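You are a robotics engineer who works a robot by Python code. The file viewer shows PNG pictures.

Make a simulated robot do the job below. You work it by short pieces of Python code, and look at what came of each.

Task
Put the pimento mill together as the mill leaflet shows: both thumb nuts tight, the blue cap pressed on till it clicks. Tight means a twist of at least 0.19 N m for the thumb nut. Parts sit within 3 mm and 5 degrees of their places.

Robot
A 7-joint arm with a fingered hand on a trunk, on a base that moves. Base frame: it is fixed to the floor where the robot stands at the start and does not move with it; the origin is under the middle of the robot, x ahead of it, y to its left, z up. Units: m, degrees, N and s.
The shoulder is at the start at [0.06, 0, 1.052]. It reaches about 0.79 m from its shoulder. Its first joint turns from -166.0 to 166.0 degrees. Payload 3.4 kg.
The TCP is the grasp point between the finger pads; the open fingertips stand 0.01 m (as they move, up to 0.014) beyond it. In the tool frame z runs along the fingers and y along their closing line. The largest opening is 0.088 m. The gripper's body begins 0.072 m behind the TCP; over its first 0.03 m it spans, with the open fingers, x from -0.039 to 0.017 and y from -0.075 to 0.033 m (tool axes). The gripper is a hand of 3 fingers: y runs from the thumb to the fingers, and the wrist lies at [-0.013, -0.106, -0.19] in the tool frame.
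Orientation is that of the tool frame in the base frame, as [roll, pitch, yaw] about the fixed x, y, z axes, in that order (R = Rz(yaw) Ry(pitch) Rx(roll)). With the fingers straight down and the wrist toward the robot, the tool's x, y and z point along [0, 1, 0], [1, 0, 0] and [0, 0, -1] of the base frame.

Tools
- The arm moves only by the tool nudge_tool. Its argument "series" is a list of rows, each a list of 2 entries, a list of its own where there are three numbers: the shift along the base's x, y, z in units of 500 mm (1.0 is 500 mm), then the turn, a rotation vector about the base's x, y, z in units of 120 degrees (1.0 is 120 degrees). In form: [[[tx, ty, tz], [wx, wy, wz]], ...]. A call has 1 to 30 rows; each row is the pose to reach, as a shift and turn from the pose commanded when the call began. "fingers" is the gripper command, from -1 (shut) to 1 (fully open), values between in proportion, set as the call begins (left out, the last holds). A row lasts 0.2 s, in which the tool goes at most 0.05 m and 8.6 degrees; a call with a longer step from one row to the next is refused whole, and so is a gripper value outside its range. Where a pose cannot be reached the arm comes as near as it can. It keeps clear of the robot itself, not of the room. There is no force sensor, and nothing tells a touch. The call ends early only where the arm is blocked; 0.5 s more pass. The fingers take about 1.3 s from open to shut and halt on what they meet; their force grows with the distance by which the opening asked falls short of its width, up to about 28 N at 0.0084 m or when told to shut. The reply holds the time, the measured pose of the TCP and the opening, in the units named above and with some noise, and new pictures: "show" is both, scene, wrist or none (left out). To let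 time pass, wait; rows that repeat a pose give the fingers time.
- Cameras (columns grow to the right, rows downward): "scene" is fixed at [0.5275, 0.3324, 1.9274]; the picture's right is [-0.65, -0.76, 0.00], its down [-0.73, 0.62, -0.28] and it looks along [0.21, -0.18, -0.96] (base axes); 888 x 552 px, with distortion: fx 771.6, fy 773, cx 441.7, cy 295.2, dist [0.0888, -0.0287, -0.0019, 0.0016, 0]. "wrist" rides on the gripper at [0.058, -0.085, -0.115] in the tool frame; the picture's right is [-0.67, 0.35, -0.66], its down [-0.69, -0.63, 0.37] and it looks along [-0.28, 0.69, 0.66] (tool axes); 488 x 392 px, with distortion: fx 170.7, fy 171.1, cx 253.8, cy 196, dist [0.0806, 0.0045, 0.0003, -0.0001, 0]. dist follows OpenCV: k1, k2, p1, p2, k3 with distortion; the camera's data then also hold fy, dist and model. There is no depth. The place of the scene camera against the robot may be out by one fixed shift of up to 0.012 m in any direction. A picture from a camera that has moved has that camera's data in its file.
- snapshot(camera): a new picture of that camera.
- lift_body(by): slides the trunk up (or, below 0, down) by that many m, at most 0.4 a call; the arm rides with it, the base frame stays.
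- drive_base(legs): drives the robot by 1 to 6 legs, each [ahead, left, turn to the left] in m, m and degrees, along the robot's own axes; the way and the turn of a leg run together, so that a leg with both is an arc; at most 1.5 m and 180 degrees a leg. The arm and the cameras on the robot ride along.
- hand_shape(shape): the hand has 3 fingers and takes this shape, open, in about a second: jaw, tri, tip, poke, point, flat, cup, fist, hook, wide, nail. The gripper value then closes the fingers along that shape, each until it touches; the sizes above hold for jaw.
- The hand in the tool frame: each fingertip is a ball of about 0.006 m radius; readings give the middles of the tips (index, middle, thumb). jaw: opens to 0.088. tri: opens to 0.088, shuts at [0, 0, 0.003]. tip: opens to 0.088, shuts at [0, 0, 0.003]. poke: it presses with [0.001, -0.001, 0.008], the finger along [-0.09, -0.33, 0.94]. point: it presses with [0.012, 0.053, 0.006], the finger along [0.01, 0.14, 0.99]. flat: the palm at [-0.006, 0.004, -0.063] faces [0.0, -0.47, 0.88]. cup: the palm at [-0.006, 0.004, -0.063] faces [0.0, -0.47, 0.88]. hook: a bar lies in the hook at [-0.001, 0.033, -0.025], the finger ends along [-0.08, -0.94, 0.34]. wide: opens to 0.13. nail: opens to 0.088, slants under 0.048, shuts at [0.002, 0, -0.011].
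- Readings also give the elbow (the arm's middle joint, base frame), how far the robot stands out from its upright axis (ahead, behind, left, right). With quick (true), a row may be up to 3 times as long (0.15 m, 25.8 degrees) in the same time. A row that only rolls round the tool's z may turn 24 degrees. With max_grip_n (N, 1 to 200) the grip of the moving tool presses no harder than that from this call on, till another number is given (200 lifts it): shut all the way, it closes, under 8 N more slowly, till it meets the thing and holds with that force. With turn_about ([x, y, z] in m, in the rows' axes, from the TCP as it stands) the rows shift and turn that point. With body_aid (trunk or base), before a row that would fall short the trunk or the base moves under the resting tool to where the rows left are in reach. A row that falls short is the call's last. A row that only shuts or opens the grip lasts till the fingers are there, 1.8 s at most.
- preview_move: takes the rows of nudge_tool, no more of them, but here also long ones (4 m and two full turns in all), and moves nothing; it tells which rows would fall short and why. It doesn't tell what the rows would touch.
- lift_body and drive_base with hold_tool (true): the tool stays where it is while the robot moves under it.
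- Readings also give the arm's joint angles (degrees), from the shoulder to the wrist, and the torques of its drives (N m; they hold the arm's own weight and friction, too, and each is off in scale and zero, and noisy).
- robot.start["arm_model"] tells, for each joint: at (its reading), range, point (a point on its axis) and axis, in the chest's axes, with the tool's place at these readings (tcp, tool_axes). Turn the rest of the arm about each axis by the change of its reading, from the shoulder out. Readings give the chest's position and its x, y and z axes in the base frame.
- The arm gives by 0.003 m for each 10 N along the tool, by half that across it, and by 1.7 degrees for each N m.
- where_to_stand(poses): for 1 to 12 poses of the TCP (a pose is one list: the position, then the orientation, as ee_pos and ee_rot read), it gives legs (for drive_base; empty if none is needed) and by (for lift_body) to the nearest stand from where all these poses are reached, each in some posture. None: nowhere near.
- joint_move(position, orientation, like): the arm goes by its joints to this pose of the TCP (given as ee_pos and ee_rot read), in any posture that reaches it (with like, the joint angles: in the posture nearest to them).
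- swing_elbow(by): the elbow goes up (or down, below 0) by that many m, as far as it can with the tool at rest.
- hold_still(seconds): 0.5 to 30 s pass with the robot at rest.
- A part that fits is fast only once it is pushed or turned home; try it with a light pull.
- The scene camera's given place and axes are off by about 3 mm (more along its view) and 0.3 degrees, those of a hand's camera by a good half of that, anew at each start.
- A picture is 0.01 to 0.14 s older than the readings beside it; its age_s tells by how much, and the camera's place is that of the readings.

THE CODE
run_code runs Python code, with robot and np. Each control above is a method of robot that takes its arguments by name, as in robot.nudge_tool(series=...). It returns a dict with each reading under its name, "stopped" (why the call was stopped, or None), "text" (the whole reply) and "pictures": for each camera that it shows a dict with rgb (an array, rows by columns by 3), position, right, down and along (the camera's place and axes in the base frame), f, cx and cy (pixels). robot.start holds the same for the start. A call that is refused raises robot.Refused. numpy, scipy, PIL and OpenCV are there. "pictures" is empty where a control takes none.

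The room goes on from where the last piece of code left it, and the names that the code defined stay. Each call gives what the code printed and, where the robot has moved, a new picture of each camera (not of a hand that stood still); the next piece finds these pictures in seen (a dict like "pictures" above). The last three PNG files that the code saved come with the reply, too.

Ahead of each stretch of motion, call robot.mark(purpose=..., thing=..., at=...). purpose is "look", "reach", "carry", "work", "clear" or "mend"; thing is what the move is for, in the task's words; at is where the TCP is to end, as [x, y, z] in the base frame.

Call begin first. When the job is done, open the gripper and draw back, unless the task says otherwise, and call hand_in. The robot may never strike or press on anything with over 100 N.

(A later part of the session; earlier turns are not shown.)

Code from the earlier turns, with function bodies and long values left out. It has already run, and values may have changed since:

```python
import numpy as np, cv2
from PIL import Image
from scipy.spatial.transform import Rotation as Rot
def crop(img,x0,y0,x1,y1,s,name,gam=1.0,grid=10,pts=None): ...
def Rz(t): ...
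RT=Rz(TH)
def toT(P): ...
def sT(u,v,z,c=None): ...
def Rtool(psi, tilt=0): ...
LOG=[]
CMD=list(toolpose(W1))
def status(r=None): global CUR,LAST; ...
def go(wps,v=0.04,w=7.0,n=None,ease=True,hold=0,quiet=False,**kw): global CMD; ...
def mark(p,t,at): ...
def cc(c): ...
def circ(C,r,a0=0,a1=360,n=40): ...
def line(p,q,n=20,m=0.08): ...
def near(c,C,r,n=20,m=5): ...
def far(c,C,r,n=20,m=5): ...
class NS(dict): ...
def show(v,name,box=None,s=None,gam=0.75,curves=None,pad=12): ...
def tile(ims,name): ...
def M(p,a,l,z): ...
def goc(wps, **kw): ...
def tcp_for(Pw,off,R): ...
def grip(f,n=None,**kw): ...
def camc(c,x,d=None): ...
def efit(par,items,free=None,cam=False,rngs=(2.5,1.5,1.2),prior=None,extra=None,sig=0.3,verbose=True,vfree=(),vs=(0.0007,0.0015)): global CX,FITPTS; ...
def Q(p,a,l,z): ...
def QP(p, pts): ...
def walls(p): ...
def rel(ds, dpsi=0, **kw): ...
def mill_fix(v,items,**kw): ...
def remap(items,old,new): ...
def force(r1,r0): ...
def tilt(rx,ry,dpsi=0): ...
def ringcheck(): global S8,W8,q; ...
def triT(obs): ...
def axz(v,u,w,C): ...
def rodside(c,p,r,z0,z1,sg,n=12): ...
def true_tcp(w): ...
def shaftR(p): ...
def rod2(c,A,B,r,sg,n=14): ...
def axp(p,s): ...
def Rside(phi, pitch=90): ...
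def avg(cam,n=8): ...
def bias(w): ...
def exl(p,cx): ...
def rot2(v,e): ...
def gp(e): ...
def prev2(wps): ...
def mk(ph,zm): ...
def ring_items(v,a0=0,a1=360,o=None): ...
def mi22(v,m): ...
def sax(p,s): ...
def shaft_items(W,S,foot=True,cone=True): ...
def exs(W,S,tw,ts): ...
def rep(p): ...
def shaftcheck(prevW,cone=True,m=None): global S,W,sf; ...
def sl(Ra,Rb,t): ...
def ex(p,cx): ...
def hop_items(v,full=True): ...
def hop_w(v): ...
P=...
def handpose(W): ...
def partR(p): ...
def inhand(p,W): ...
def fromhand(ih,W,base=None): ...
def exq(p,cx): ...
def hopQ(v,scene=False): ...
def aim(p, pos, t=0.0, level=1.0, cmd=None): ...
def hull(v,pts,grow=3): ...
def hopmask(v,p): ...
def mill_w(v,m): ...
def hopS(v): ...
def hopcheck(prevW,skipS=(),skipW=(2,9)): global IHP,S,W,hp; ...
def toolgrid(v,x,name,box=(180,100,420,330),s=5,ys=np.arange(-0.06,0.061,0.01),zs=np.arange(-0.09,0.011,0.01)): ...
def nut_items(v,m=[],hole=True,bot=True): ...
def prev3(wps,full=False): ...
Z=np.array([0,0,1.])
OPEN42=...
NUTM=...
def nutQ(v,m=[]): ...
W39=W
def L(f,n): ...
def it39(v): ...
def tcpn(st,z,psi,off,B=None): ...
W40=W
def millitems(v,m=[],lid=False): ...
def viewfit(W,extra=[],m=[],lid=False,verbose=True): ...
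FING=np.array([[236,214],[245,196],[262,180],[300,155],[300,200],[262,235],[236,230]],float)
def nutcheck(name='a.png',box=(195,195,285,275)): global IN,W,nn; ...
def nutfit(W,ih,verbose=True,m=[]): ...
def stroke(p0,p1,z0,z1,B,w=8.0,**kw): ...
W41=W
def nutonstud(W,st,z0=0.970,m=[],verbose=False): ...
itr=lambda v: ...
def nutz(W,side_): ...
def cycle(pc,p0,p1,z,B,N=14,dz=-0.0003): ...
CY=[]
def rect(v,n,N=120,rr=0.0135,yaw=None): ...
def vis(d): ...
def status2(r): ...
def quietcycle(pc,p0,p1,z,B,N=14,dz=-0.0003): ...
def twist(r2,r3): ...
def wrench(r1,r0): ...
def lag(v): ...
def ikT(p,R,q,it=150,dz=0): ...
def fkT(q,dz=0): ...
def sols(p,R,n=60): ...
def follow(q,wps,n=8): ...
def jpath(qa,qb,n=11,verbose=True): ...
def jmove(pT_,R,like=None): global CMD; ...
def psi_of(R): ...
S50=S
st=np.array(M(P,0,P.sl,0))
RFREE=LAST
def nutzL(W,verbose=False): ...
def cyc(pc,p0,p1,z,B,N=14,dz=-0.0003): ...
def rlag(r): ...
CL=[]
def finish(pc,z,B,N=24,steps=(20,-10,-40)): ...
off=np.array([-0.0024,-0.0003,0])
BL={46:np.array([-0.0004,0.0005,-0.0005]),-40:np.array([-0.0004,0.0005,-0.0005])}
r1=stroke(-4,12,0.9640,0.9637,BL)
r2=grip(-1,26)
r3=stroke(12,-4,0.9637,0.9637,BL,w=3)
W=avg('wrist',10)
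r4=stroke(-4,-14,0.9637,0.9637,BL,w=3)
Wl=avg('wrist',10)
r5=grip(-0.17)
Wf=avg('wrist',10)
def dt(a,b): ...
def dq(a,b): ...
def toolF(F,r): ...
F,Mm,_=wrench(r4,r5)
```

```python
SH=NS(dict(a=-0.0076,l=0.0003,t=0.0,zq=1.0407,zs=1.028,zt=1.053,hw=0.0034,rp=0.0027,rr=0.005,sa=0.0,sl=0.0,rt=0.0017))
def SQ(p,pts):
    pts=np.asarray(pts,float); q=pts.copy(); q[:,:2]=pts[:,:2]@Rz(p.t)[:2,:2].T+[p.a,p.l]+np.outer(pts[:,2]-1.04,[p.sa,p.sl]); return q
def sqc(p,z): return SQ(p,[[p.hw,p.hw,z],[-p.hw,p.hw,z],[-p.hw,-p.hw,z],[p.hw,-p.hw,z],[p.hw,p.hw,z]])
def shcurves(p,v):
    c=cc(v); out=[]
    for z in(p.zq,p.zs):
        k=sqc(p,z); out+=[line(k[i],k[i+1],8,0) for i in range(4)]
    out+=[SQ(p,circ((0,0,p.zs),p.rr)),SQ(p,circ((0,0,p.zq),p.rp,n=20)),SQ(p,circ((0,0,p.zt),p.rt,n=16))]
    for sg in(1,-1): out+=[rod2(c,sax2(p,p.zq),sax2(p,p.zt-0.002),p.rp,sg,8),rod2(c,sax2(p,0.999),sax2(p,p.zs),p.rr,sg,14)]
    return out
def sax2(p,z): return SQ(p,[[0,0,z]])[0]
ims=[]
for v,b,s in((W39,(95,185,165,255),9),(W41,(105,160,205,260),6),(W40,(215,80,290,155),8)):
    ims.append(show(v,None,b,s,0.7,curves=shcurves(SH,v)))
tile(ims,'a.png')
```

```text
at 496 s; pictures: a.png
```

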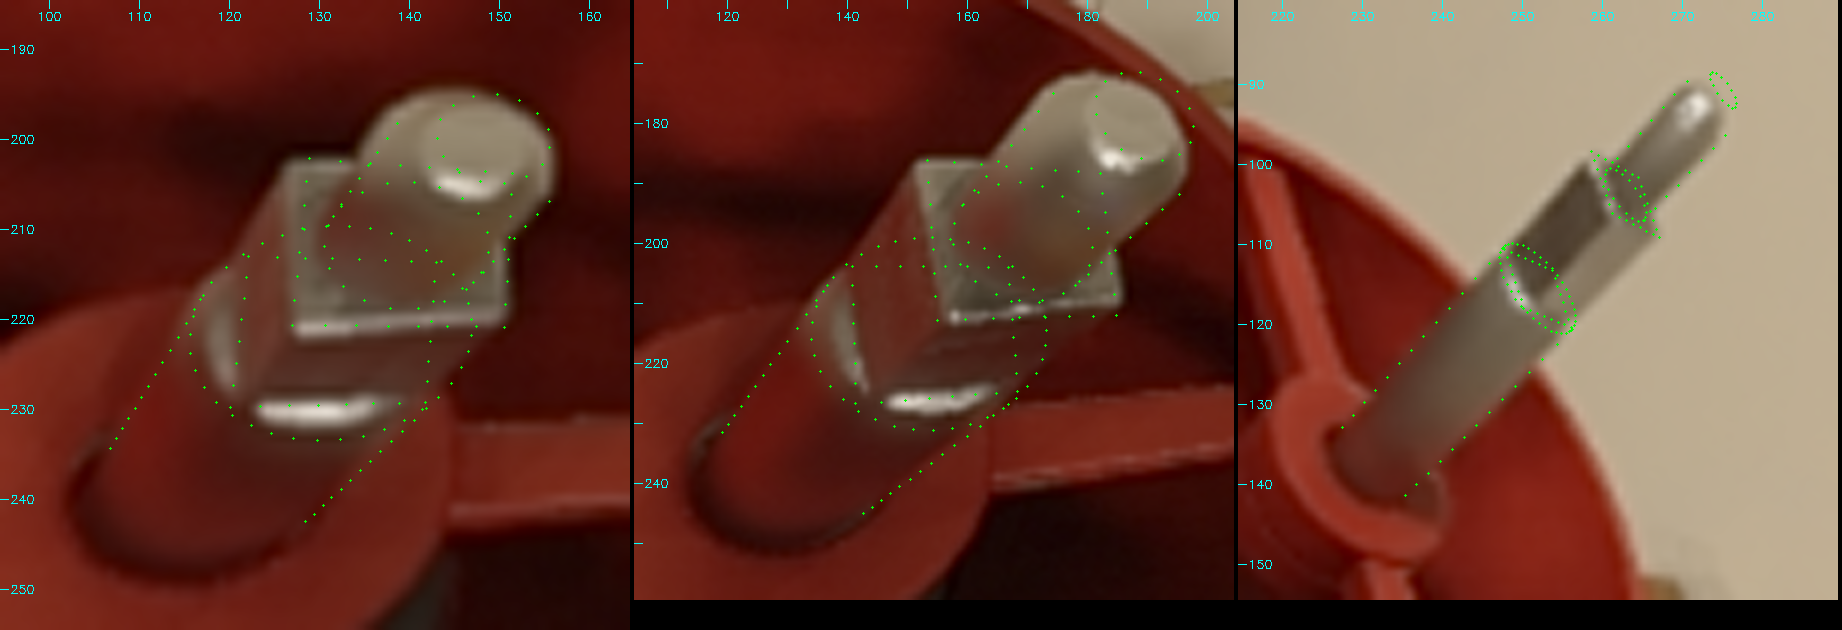

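```python
def sh_top(v):
    o={'ch':(0,1,0),'minG':3}
    return [(v,lambda p,c:line(SQ(p,[[p.hw,p.hw,p.zq]])[0],SQ(p,[[p.hw,p.hw*0.35,p.zq]])[0],6,0.2),o),
      (v,lambda p,c:line(SQ(p,[[-p.hw,-p.hw,p.zq]])[0],SQ(p,[[-p.hw*0.2,-p.hw,p.zq]])[0],6,0.2),o),
      (v,lambda p,c:line(SQ(p,[[p.hw,p.hw,p.zq]])[0],SQ(p,[[p.hw,p.hw,p.zs+0.003]])[0],10,0.15),o),
      (v,lambda p,c:line(SQ(p,[[-p.hw,-p.hw,p.zq]])[0],SQ(p,[[-p.hw,-p.hw,p.zs+0.003]])[0],10,0.15),o),
      (v,lambda p,c:line(SQ(p,[[-p.hw,p.hw,p.zq]])[0],SQ(p,[[p.hw,p.hw,p.zq]])[0],10,0.15),{**o,'w':.4}),
      (v,lambda p,c:far(c,sax2(p,p.zp),p.rp,14,3),o)]
def sh_side(v):
    o={'minG':3}; it=[]
    for sg in(1,-1): it+=[(v,lambda p,c,sg=sg:rod2(c,sax2(p,p.zq+0.002),sax2(p,p.zp-0.001),p.rp,sg,8),o),(v,lambda p,c,sg=sg:rod2(c,sax2(p,1.003),sax2(p,p.zs-0.002),p.rr,sg,14),{'ch':(0,1,0),'minG':3})]
    return it
SH['zp']=1.0495
for v in(W39,W40,W41): v['mask']=[NUTM]
SH=efit(SH,sh_top(W39)+sh_top(W41)+sh_side(W40),free=['a','l','t','zq','hw','rp','zp','rr'],prior={'t':0.1,'zq':0.001,'hw':0.0003,'rp':0.0003,'zp':0.002,'rr':0.0002},rngs=(3,2,1.2))
print(np.degrees(SH.t-P.mt)); SH['zt']=SH.zp+0.002
tile([show(v,None,b,s,0.7) for v,b,s in((W39,(95,185,165,255),9),(W41,(105,160,205,260),6),(W40,(215,80,290,155),8))],'a.png')
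print(sT(146.5,201.0,1.0515,cc(W39)),triT([(W39,146.5,201.2),(W40,272.8,91.2)]))
```

```text
cost 35.8 a=-0.0076(0.04) l=0.0005(0.03) t=0.0975(11.27) zq=1.0412(0.12) hw=0.0034(0.02) rp=0.0027(0.03) zp=1.0506(0.10) rr=0.0051(0.06)
res 0:6/-0.07/0.01 1:6/0.32/0.05 2:10/-0.30/0.10 3:8/-0.19/0.20 4:9/0.98/0.13 5:14/0.20/0.38 6:6/0.03/0.02 7:6/-0.44/0.09 8:10/0.32/0.06 9:4/0.10/0.17 10:10/0.35/0.12 11:14/-0.10/0.18 12:8/-0.01/0.06 13:13/-0.20/0.16 14:8/-0.20/0.05 15:14/-0.20/0.33
5.208792796975543
[-0.0075  0.0008  1.0515] (array([-0.0078,  0.001 ,  1.0516]), [array([-0.74,  0.66]), array([0.36, 0.18])])
at 496 s; pictures: a.png
```

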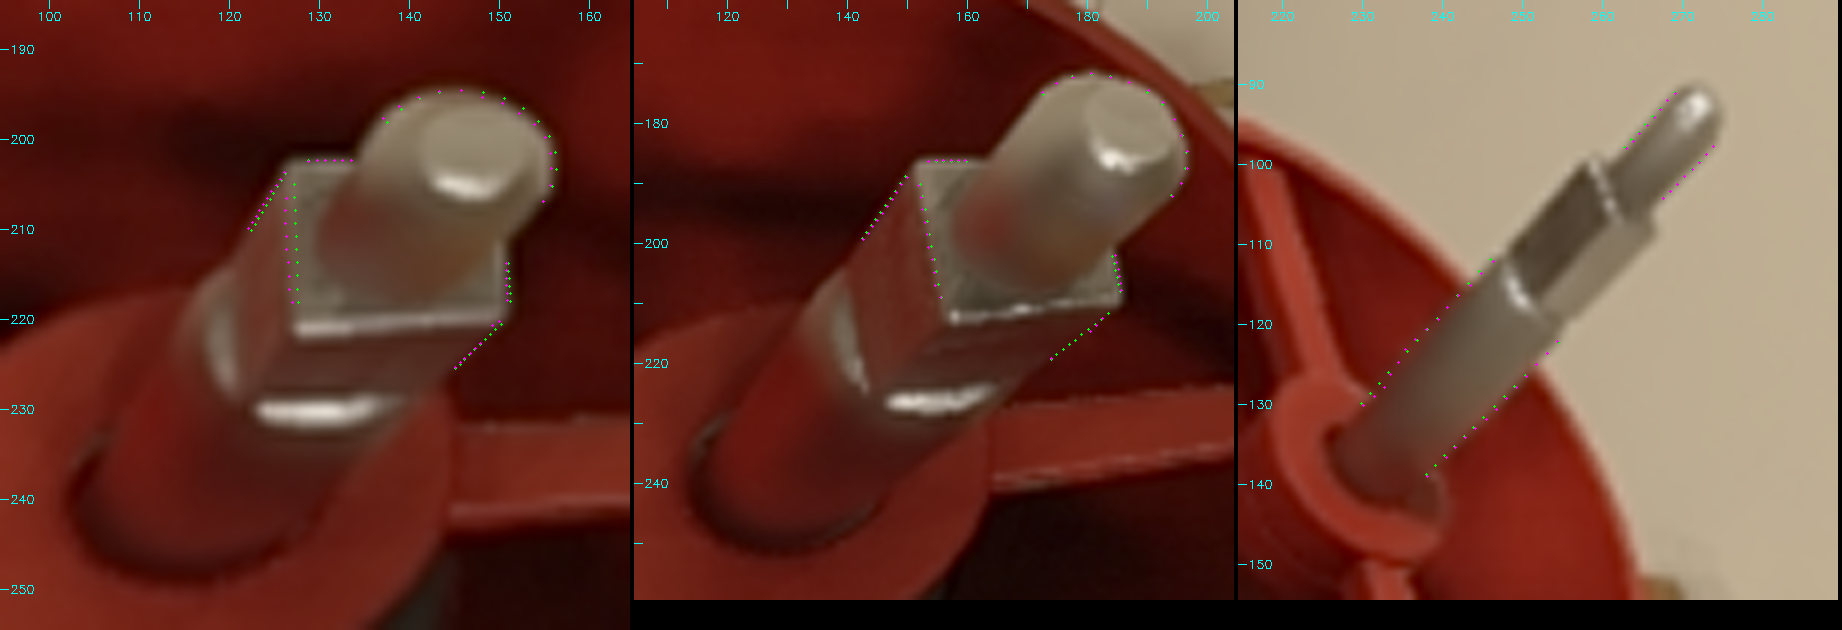

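```python
for v,cs in((W39,[(126.3,202.3),(127.2,221.7),(151,219.8)]),(W41,[(151.3,186),(156.6,213),(186.2,209.8)])):
    q=np.array([sT(u,w,1.0412,cc(v)) for u,w in cs]); d1=q[0]-q[1]; d2=q[1]-q[2]
    print(np.round(q[:,:2]*1e3,2).tolist(),np.round(np.linalg.norm(d1)*1e3,2),np.round(np.linalg.norm(d2)*1e3,2),np.degrees(np.arctan2(d1[1],d1[0])),np.degrees(np.arctan2(d2[1],d2[0]))-90,(q[0]+q[2])/2)
tile([crop(W39,118,196,158,232,22,None,0.8,grid=2),crop(W41,144,178,194,224,17,None,0.8,grid=2)],'a.png')
```

```text
[[-4.53, 4.43], [-11.52, 3.66], [-10.77, -3.12]] 7.03 6.82 6.264677315237337 6.334807038581459 [-0.0076  0.0007  1.0412]
[[-4.42, 4.24], [-11.22, 3.5], [-10.56, -3.3]] 6.84 6.84 6.20521875890078 5.515565291886119 [-0.0075  0.0005  1.0412]
at 496 s; pictures: a.png
```

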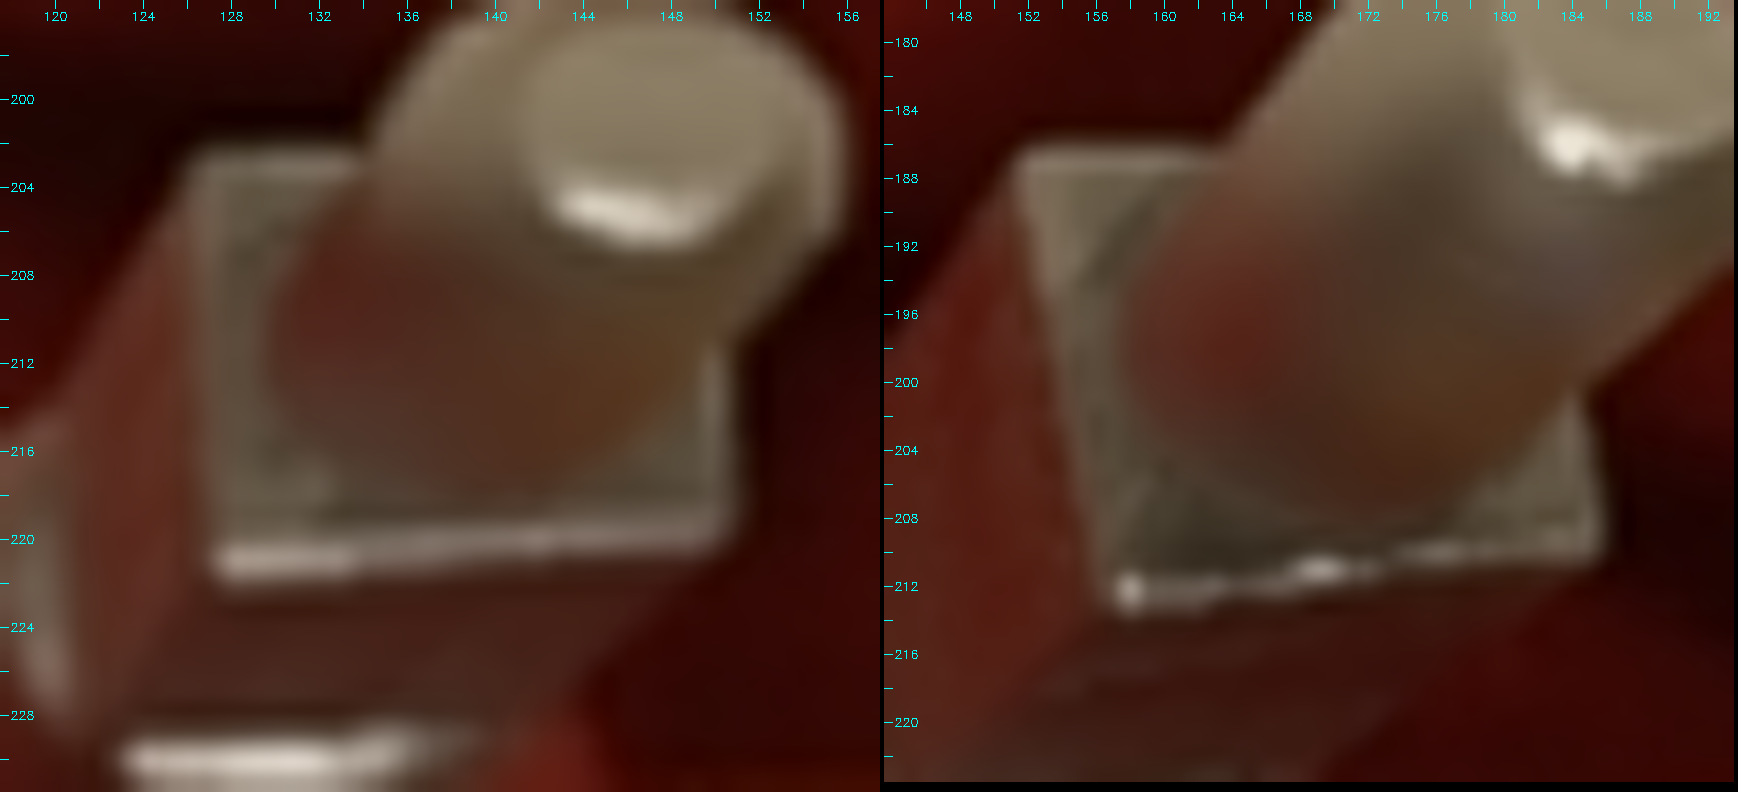

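```python
SH['t']=np.radians(5.9)
c=toT(CMD[0]); Rl=Rtool(-20); OFF=np.array([-0.0024,0.0,0])
gl=tcp_for([P.la,P.ll,0.8625],OFF,Rl)
wp=[(c+0.04*Z,-14),(c+[-0.012,-0.003,0.09],-15),([-0.03,0.02,1.085],-16),([-0.025,-0.12,1.07],-18),([0.015,-0.37,0.96],-20),(gl+0.03*Z,Rl)]
print(prev3(wp+[(gl,Rl),(gl+0.1*Z,Rl),([-0.01,-0.15,1.085],-20),([-0.007,0,1.085],-20),([-0.007,0,1.01],-20)]))
mark('reach','brass lid',gl)
go(wp,v=0.045,fingers=-0.12)
W=avg('wrist',10); S=avg('scene',10); W60=W; S60=S; W['mask']=[OPEN42+[0,-1]]; W['d']=np.zeros(6)
tile([crop(W,150,150,320,320,6,None,0.65),crop(S,160,200,360,360,5,None,0.8)],'a.png')
```

```text
every row is in reach
t 501.0 stop None T [ 0.0313 -0.4165  0.8918] psi -19.83 zax [ 0.0049  0.0025 -1.    ] err(mm) [ 1.52  0.41 -0.68] open 0.0384
   q [9.7, 37.5, -20.1, 92.1, 44.8, 19.2, -40.5] tau [-0.5, -11.07, -0.74, -4.5, 0.16, -0.34, 0.05] tips [[0.0047, 0.0251, 0.0038], [-0.0097, 0.0249, 0.0028], [-0.0007, -0.026, 0.0013]] trunk [-0.529, 0.061]
at 501 s; pictures: scene, wrist
```

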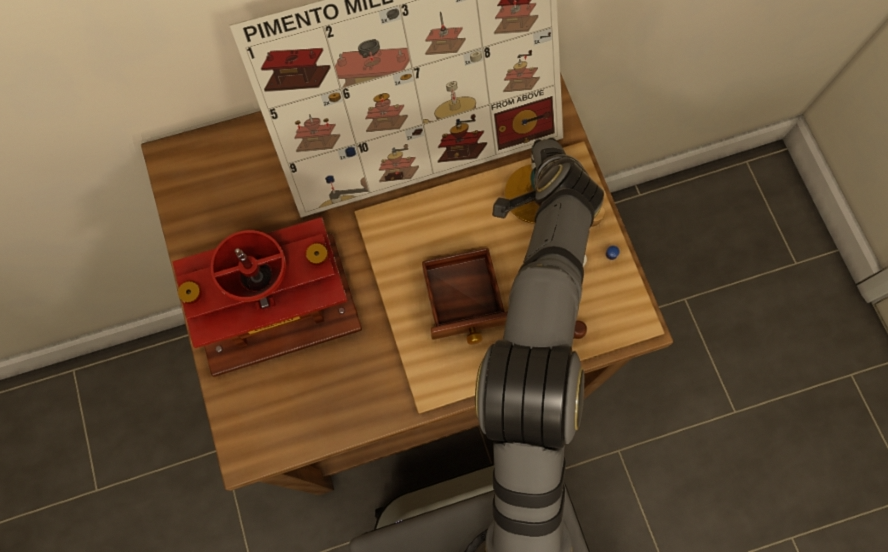

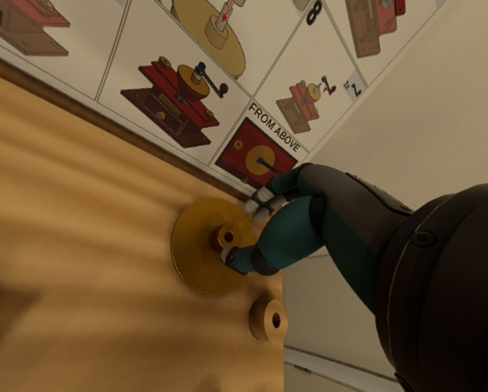

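```python
LD=NS(dict(a=P.la,l=P.ll,z=0.866,rx=0,ry=0,t=0,r=P.lr,dz=-0.015,rh=0.0055,ro=0.012))
def lidQ(v,m=[],hub=True):
    o={'mask':m,'minG':2.5}
    it=[(v,lambda p,c:QP(p,circ((0,0,p.dz),p.r,0,360,90)),o)]
    if hub: it+=[(v,lambda p,c:QP(p,circ((0,0,0),p.rh,0,360,20)),o),(v,lambda p,c:QP(p,circ((0,0,0),p.ro,0,360,30)),{**o,'w':.5})]
    return it
LD=efit(LD,lidQ(W)+lidQ(S50,hub=False),free=['a','l','z','r','dz','rh','ro'],prior={'z':0.001,'dz':0.001},vfree=[W],rngs=(3,2,1.2))
tile([show(W,None,(160,185,290,305),8,0.65),show(S50,None,(500,155,575,230),10,0.8)],'a11.png'); print(bias(W)*1e3)
```

```text
cost 90.8 a=0.0290(0.26) l=-0.4192(0.19) z=0.8650(0.63) r=0.0484(0.07) dz=-0.0157(0.20) rh=0.0052(0.09) ro=0.0122(0.17)
res 0:72/0.07/0.47 1:20/0.00/0.11 2:19/-0.02/0.41 3:90/0.02/0.34
  view d (T, mm, mrad) [-0.79 -0.26  0.35] [ 0.32  0.89 -0.01]
[ 0.7304  0.1471 -0.3293]
at 501 s; pictures: a11.png
```

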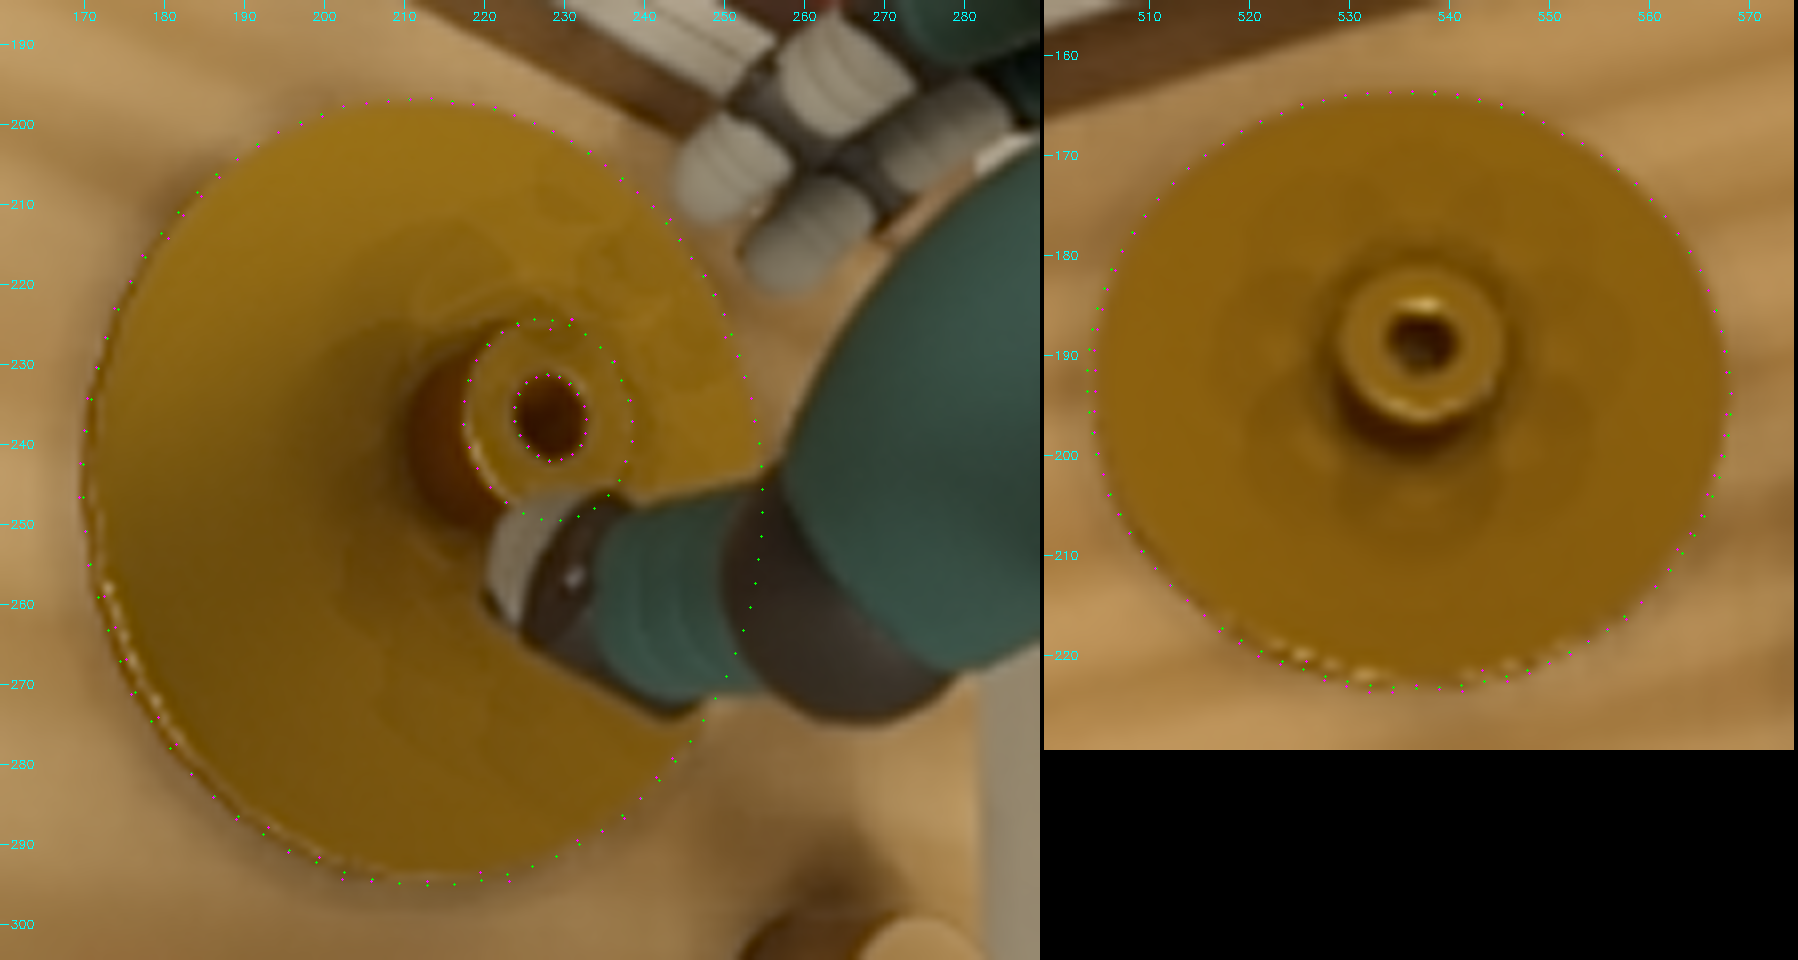

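```python
def lidQ(v,m=[],hub=True):
    o={'mask':m,'minG':2.5}; loc=lambda p,q:QP(p,q-[p.a,p.l,p.z])
    it=[(v,lambda p,c:loc(p,far(c,(p.a,p.l,p.z+p.dz),p.r,50,8)),o),(v,lambda p,c:loc(p,near(c,(p.a,p.l,p.z+p.dz-p.th),p.r,50,12)),o)]
    if hub: it+=[(v,lambda p,c:QP(p,circ((0,0,0),p.rh,0,360,20)),o),(v,lambda p,c:loc(p,near(c,(p.a,p.l,p.z+p.dz),p.ro,12,20)),{**o,'w':.5})]
    return it
LD.update(th=0.0025,dz=-0.0148,r=0.0478)
LD=efit(LD,lidQ(W)+[(S50,lambda p,c:circ((p.a,p.l,p.z+p.dz-0.001),p.r+0.0002,0,360,60))],free=['a','l','z','r','dz','th','rh','ro'],prior={'z':0.001,'dz':0.001,'th':0.001},vfree=[W],rngs=(2,1.2))
g=tcp_for([LD.a,LD.l,0.8617],OFF,Rl)-bias(W)
go([(g,Rl)],v=0.015)
grip(-1,11)
W=avg('wrist',10); W61=W; W['mask']=[NUTM+[0,-1.5],FING]; W['d']=np.zeros(6)
ld=efit(LD,lidQ(W),free=['a','l','z'],prior={'z':0.0005},rngs=(3,1.5,1)); IL=inhand(ld,W); print(IL[0]*1e3)
show(W,'a.png',(170,170,310,310),7,0.65)
```

```text
cost 69.9 a=0.0293(0.26) l=-0.4195(0.20) z=0.8645(0.67) r=0.0482(0.08) dz=-0.0153(0.26) th=0.0014(0.53) rh=0.0052(0.09) ro=0.0116(0.26)
res 0:36/0.02/0.32 1:47/0.10/0.54 2:20/0.00/0.11 3:8/-0.00/0.18 4:60/0.02/0.31
  view d (T, mm, mrad) [-0.57 -0.51  0.14] [-0.39  0.11 -0.  ]
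t 502.1 stop None T [ 0.031  -0.416   0.8605] psi -19.88 zax [ 0.0048  0.0009 -1.    ] err(mm) [ 1.82  1.13 -1.69] open 0.0384
   q [13.9, 40.6, -14.5, 92.4, 47.6, 14.7, -45.1] tau [0.1, -11.49, -0.38, -4.78, 0.22, -0.31, -0.01] tips [[0.0047, 0.0251, 0.0038], [-0.0097, 0.0249, 0.0028], [-0.0007, -0.026, 0.0013]] trunk [-0.529, 0.061]
t 503.7 stop None T [ 0.0309 -0.4161  0.8603] psi -19.87 zax [ 0.0049  0.0008 -1.    ] err(mm) [ 1.65  1.04 -1.98] open 0.017
   q [14.0, 40.7, -14.4, 92.5, 47.7, 14.6, -45.2] tau [-0.04, -12.43, -0.42, -4.98, 0.14, -0.33, 0.03] tips [[0.005, 0.0108, 0.0032], [-0.0087, 0.0127, 0.003], [0.0003, -0.0173, 0.0019]] trunk [-0.529, 0.061]
cost 55.1 a=0.0277(0.06) l=-0.4196(0.08) z=0.8643(0.15)
res 0:23/-0.01/0.20 1:46/-0.15/0.61 2:4/-0.15/0.09 3:4/-0.68/0.23
[-4.4103 -1.7802 -4.0487]
at 504 s; pictures: scene, wrist, a.png
```

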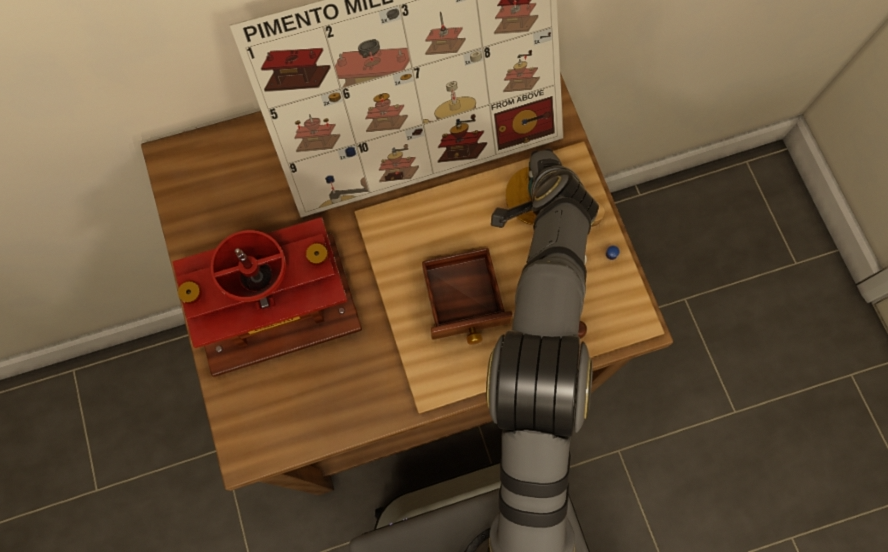

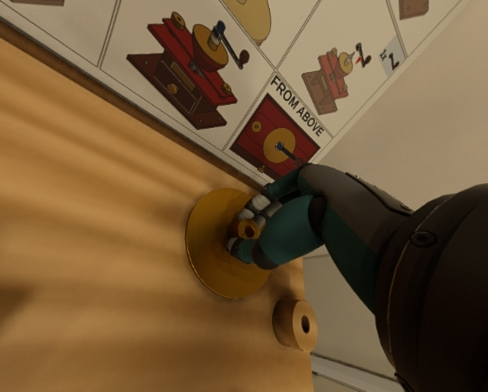

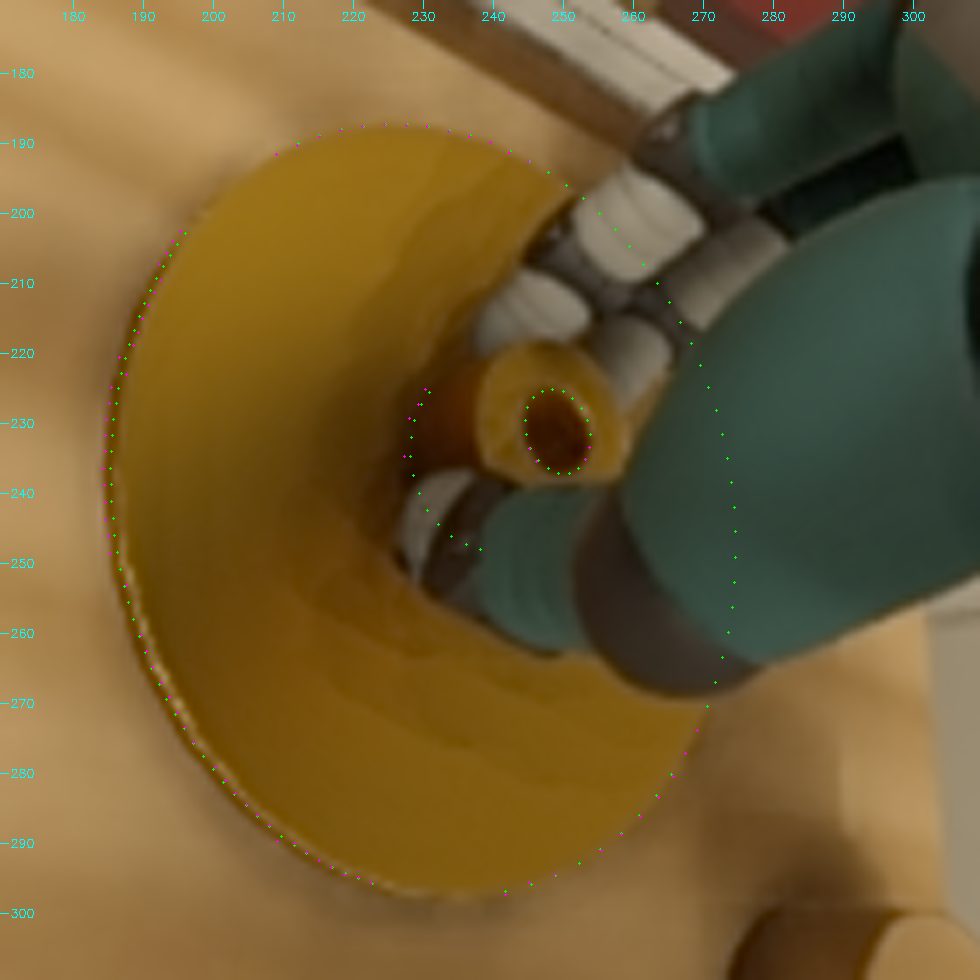

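```python
off=np.array([IL[0][0],IL[0][1],0]); AXS=np.array([SH.a,SH.l,0])
c=toT(CMD[0]); p1=tcp_for(AXS+1.074*Z,off,Rl)
mark('carry','brass lid',tcp_for(AXS+1.012*Z,off,Rl))
go([(c+0.03*Z,Rl),([0.018,-0.37,0.97],Rl),([0.0,-0.19,1.07],Rl),([p1[0],-0.04,1.083],Rl),(p1,Rl)],v=0.04)
W=avg('wrist',10); S=avg('scene',10); W62=W; S62=S
crop(W,110,150,320,360,5,'a.png',0.65); crop(S,160,180,360,360,5,'b.png',0.8)
```

```text
t 508.0 stop None T [-0.0027  0.0053  1.0725] psi -19.93 zax [-0.0017  0.0018 -1.    ] err(mm) [ 1.64  1.26 -1.52] open 0.0163
   q [-66.0, 27.1, -47.0, 79.6, -7.9, 54.8, 49.8] tau [-0.15, -9.69, -2.23, -5.42, -0.28, -0.39, 0.02] tips [[0.0049, 0.0107, 0.004], [-0.0087, 0.0127, 0.003], [-0.0005, -0.017, 0.0019]] trunk [-0.529, 0.061]
at 508 s; pictures: scene, wrist, a.png, b.png
```

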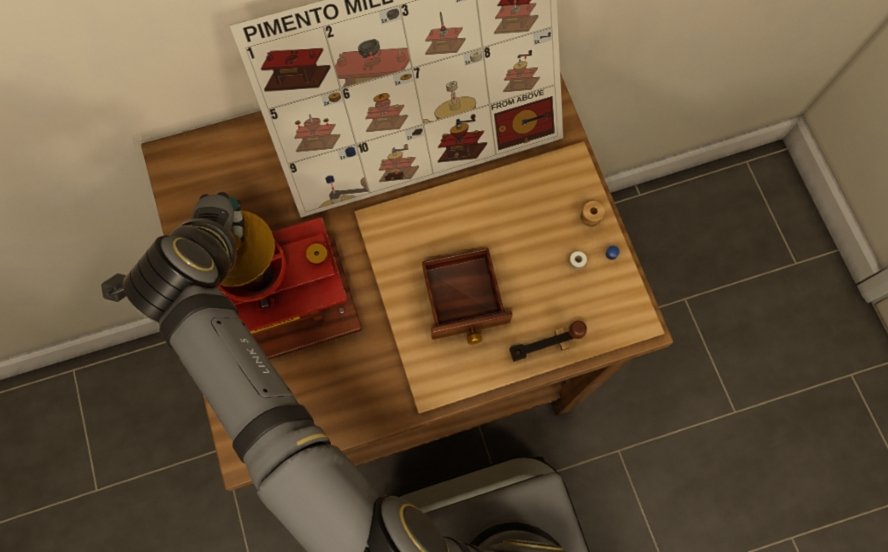

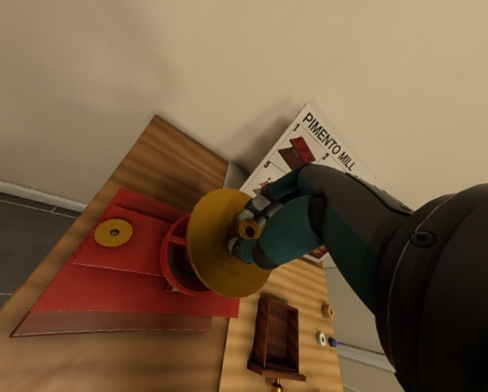

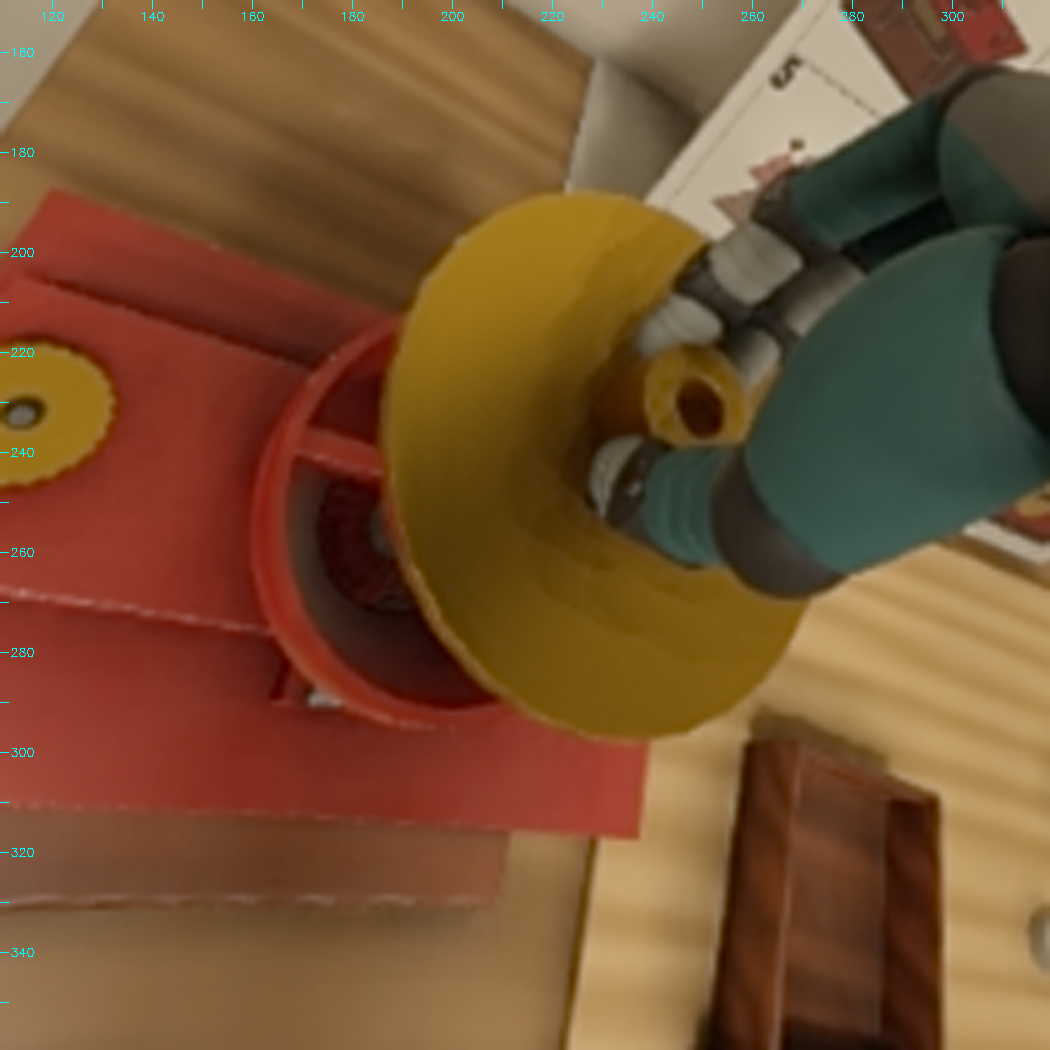

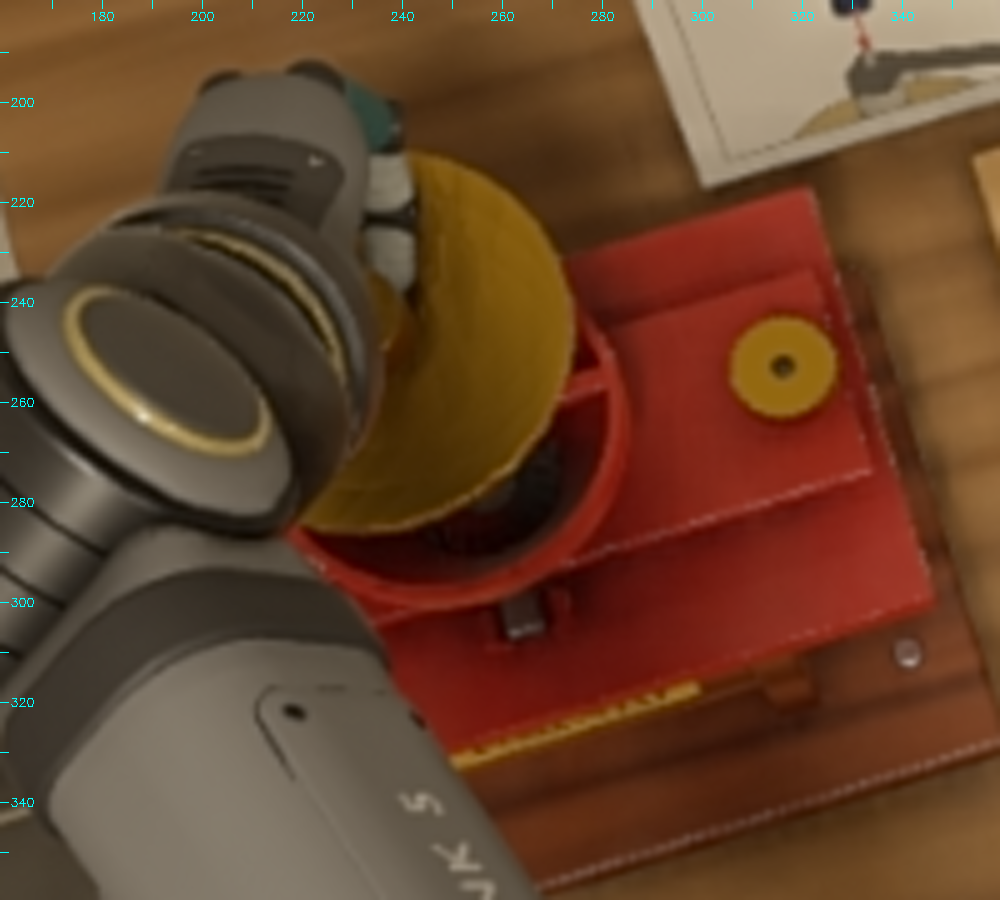

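```python
FING2=np.array([[235,214],[245,196],[262,180],[300,155],[300,200],[264,230],[258,224],[252,217],[238,219]],float)
THUMB2=np.array([[224,252],[227,239],[234,235],[241,236],[246,238.5],[256,238],[260,231],[266,221],[283,204],[300,195],[300,155],[488,150],[488,392],[380,392],[322,250],[280,272],[240,270]],float)
LD.update(th=0.002,r=0.048,dz=-0.015,rh=0.0052,ro=0.012)
GRN={'ch':(0,1,0)}
def lidS(v,a0=-150,a1=-10): return [(v,lambda p,c:QP(p,circ((0,0,p.dz-0.0005),p.r,a0,a1,40)),GRN)]
def nutL_item(v,m=[]): return [(v,lambda p,c:circ((*M(P,0,P.sl,0)[:2],0.9677),0.0133,0,360,30),{**GRN,'mask':m,'w':.7})]
def lidcheck(name='a.png',sa=(-175,-10)):
    global W,S,ld,IL
    W=avg('wrist',8); S=avg('scene',8); W['mask']=[THUMB2,FING2]; W['d']=np.zeros(6)
    l0=fromhand(IL,W,LD); m=[hull(W,[QP(l0,circ((0,0,l0.dz),l0.r+0.001))])]
    viewfit(W,extra=nutL_item(W,m),m=m,verbose=False)
    a=show(W,None,(20,170,300,340),4,0.65)
    l0=fromhand(IL,W,LD); l0['t']=0
    iw=[(v,f,{**o,**({'ch':(0.2,1,-1.0)} if i<2 else {})}) for i,(v,f,o) in enumerate(lidQ(W))]
    pr={'a':0.002,'l':0.002,'z':0.001,'rx':0.04,'ry':0.04}
    l1=efit(l0,iw,free=['a','l','z','rx','ry'],prior=pr,rngs=(3,1.5,1),verbose=False)
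    print('wrist only',np.round((QP(l1,[0,0,-0.017])-AXS)*1e3,2),np.round(np.degrees([l1.rx,l1.ry]),1))
    ld=efit(l1,iw+lidS(S,*sa),free=['a','l','z','rx','ry'],prior=pr,rngs=(1.5,1))
    IL=inhand(ld,W)
    print('in hand',np.round(IL[0]*1e3,2),'bottom-shaft',np.round((QP(ld,[0,0,-0.017])-AXS)*1e3,2),'top',np.round((QP(ld,[0,0,0])-AXS)*1e3,2),'tilt',np.round(np.degrees([ld.rx,ld.ry]),1),'bias',np.round(bias(W)*1e3,2),'F',np.round(force(LAST,RFREE)[0],1))
    tile([show(W,None,(170,175,295,305),7,0.65),show(S,None,(205,200,295,305),8,0.8)],name); Image.fromarray(a).save('b.png')
RFREE=LAST
lidcheck()
```

```text
wrist only [   0.43    1.08 1060.4 ] [-0.7 -0. ]
cost 44.4 a=-0.0071(0.07) l=0.0018(0.06) z=1.0773(0.12) rx=-0.0126(3.67) ry=0.0010(3.36)
res 0:21/0.02/0.15 1:48/0.00/0.36 2:20/-0.02/0.30 3:2/-0.15/0.15 4:39/0.04/0.31
in hand [-4.71 -2.24 -4.36] bottom-shaft [   0.45    1.03 1060.29] top [   0.47    1.24 1077.29] tilt [-0.7  0.1] bias [ 0.98  1.39 -1.07] F [0. 0. 0.]
at 508 s; pictures: a.png, b.png
```

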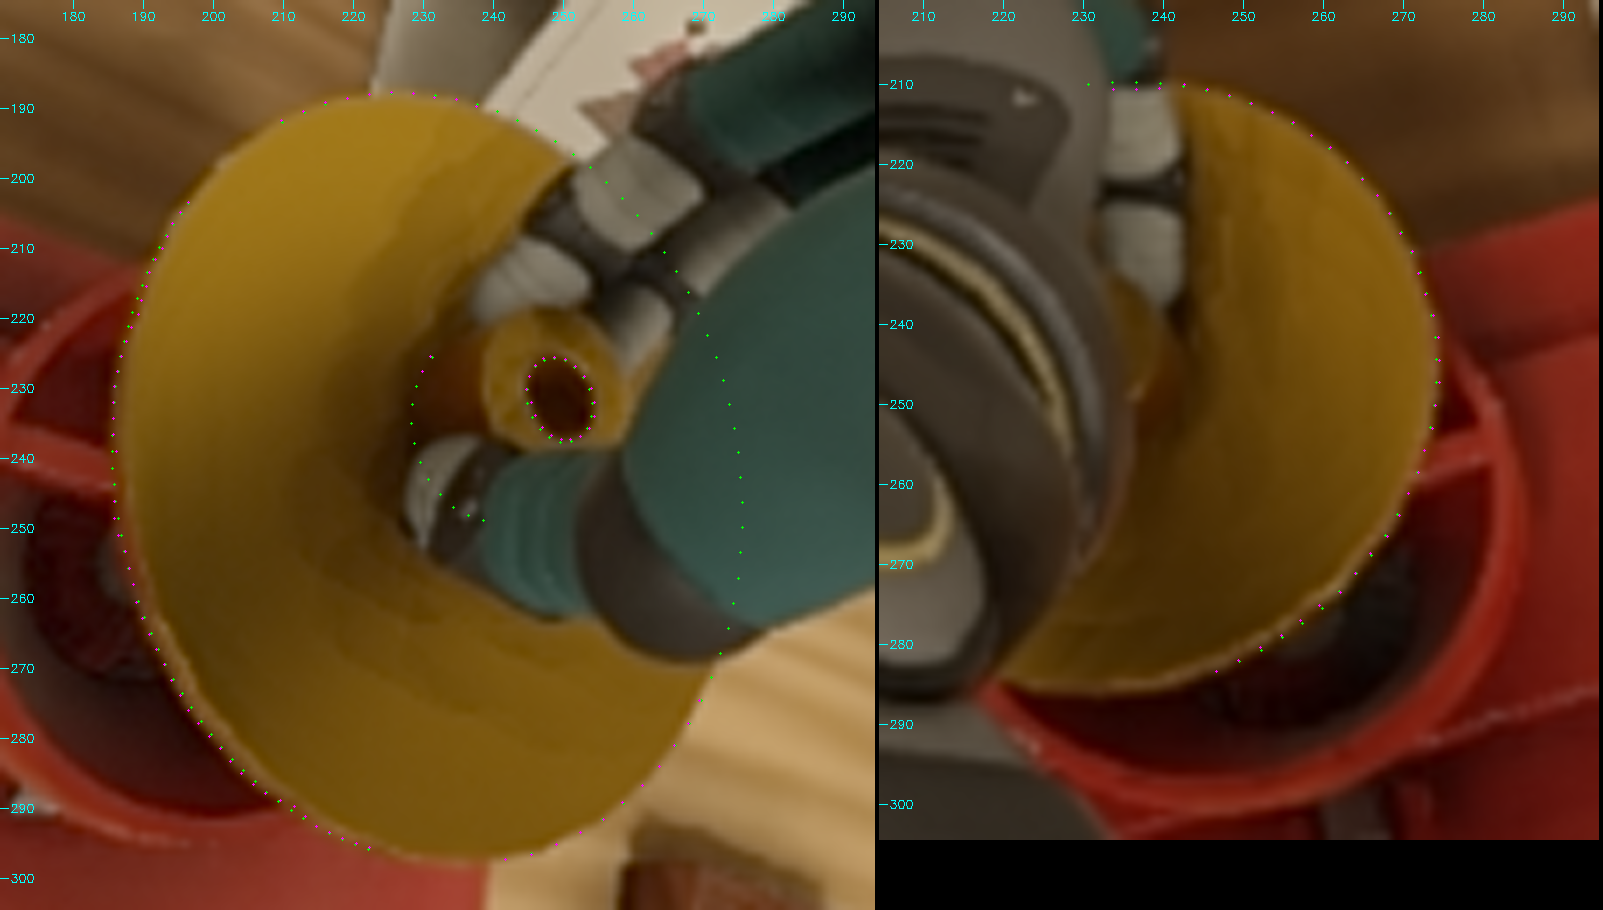

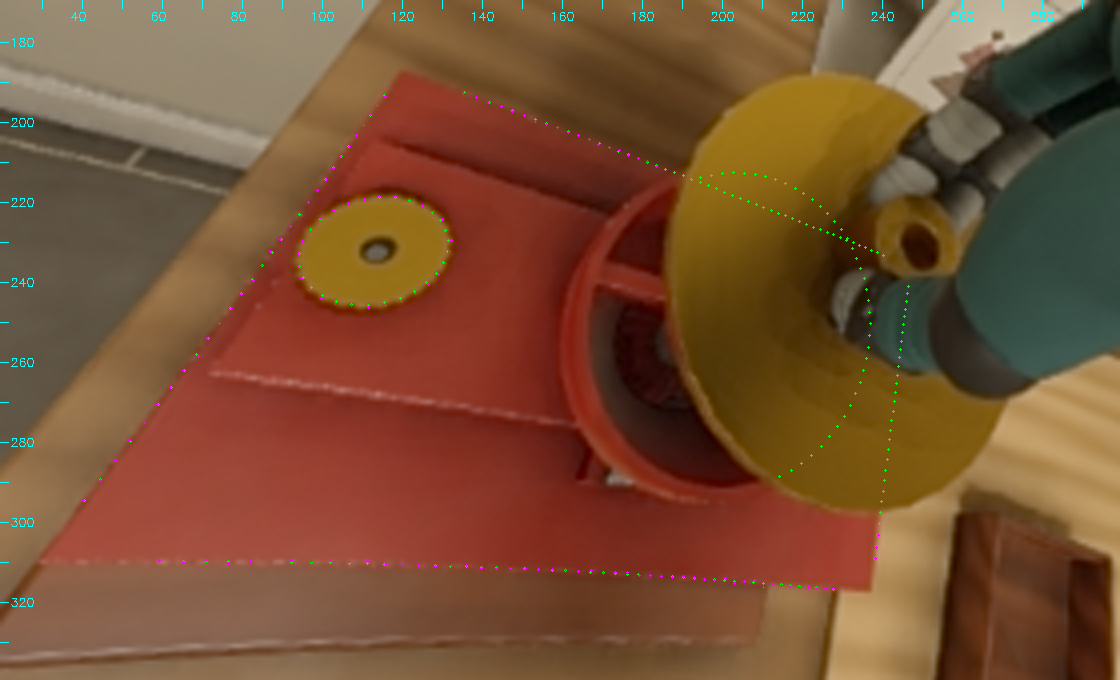

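```python
d=QP(ld,[0,0,-0.017])-AXS
rel([[-d[0],-d[1],-0.007],[-d[0],-d[1],1.0365-d[2]]],v=0.005)
lidcheck()
```

```text
t 509.6 stop None T [-0.0033  0.0032  1.0481] psi -19.91 zax [-0.0027  0.0017 -1.    ] err(mm) [ 1.51  0.15 -2.09] open 0.0163
   q [-66.6, 27.5, -46.9, 83.5, -8.4, 50.9, 51.3] tau [-0.29, -8.91, -2.0, -5.64, -0.28, -0.36, 0.07] tips [[0.0049, 0.0107, 0.004], [-0.0087, 0.0127, 0.003], [-0.0005, -0.017, 0.0019]] trunk [-0.529, 0.061]
   moved(mm) [ -0.59  -2.14 -24.36]
wrist only [  -0.28   -1.17 1037.67] [-0.4  0.4]
cost 37.2 a=-0.0077(0.07) l=-0.0006(0.06) z=1.0545(0.12) rx=-0.0132(3.67) ry=0.0014(3.24)
res 0:23/0.01/0.33 1:50/0.00/0.32 2:18/-0.09/0.32 3:2/-0.14/0.12 4:36/-0.06/0.15
in hand [-4.76 -2.24 -4.27] bottom-shaft [  -0.18   -1.37 1037.49] top [  -0.15   -1.15 1054.49] tilt [-0.8  0.1] bias [0.84 0.06 0.01] F [-1.7 -0.9  1.4]
at 510 s; pictures: scene, wrist, a.png, b.png
```

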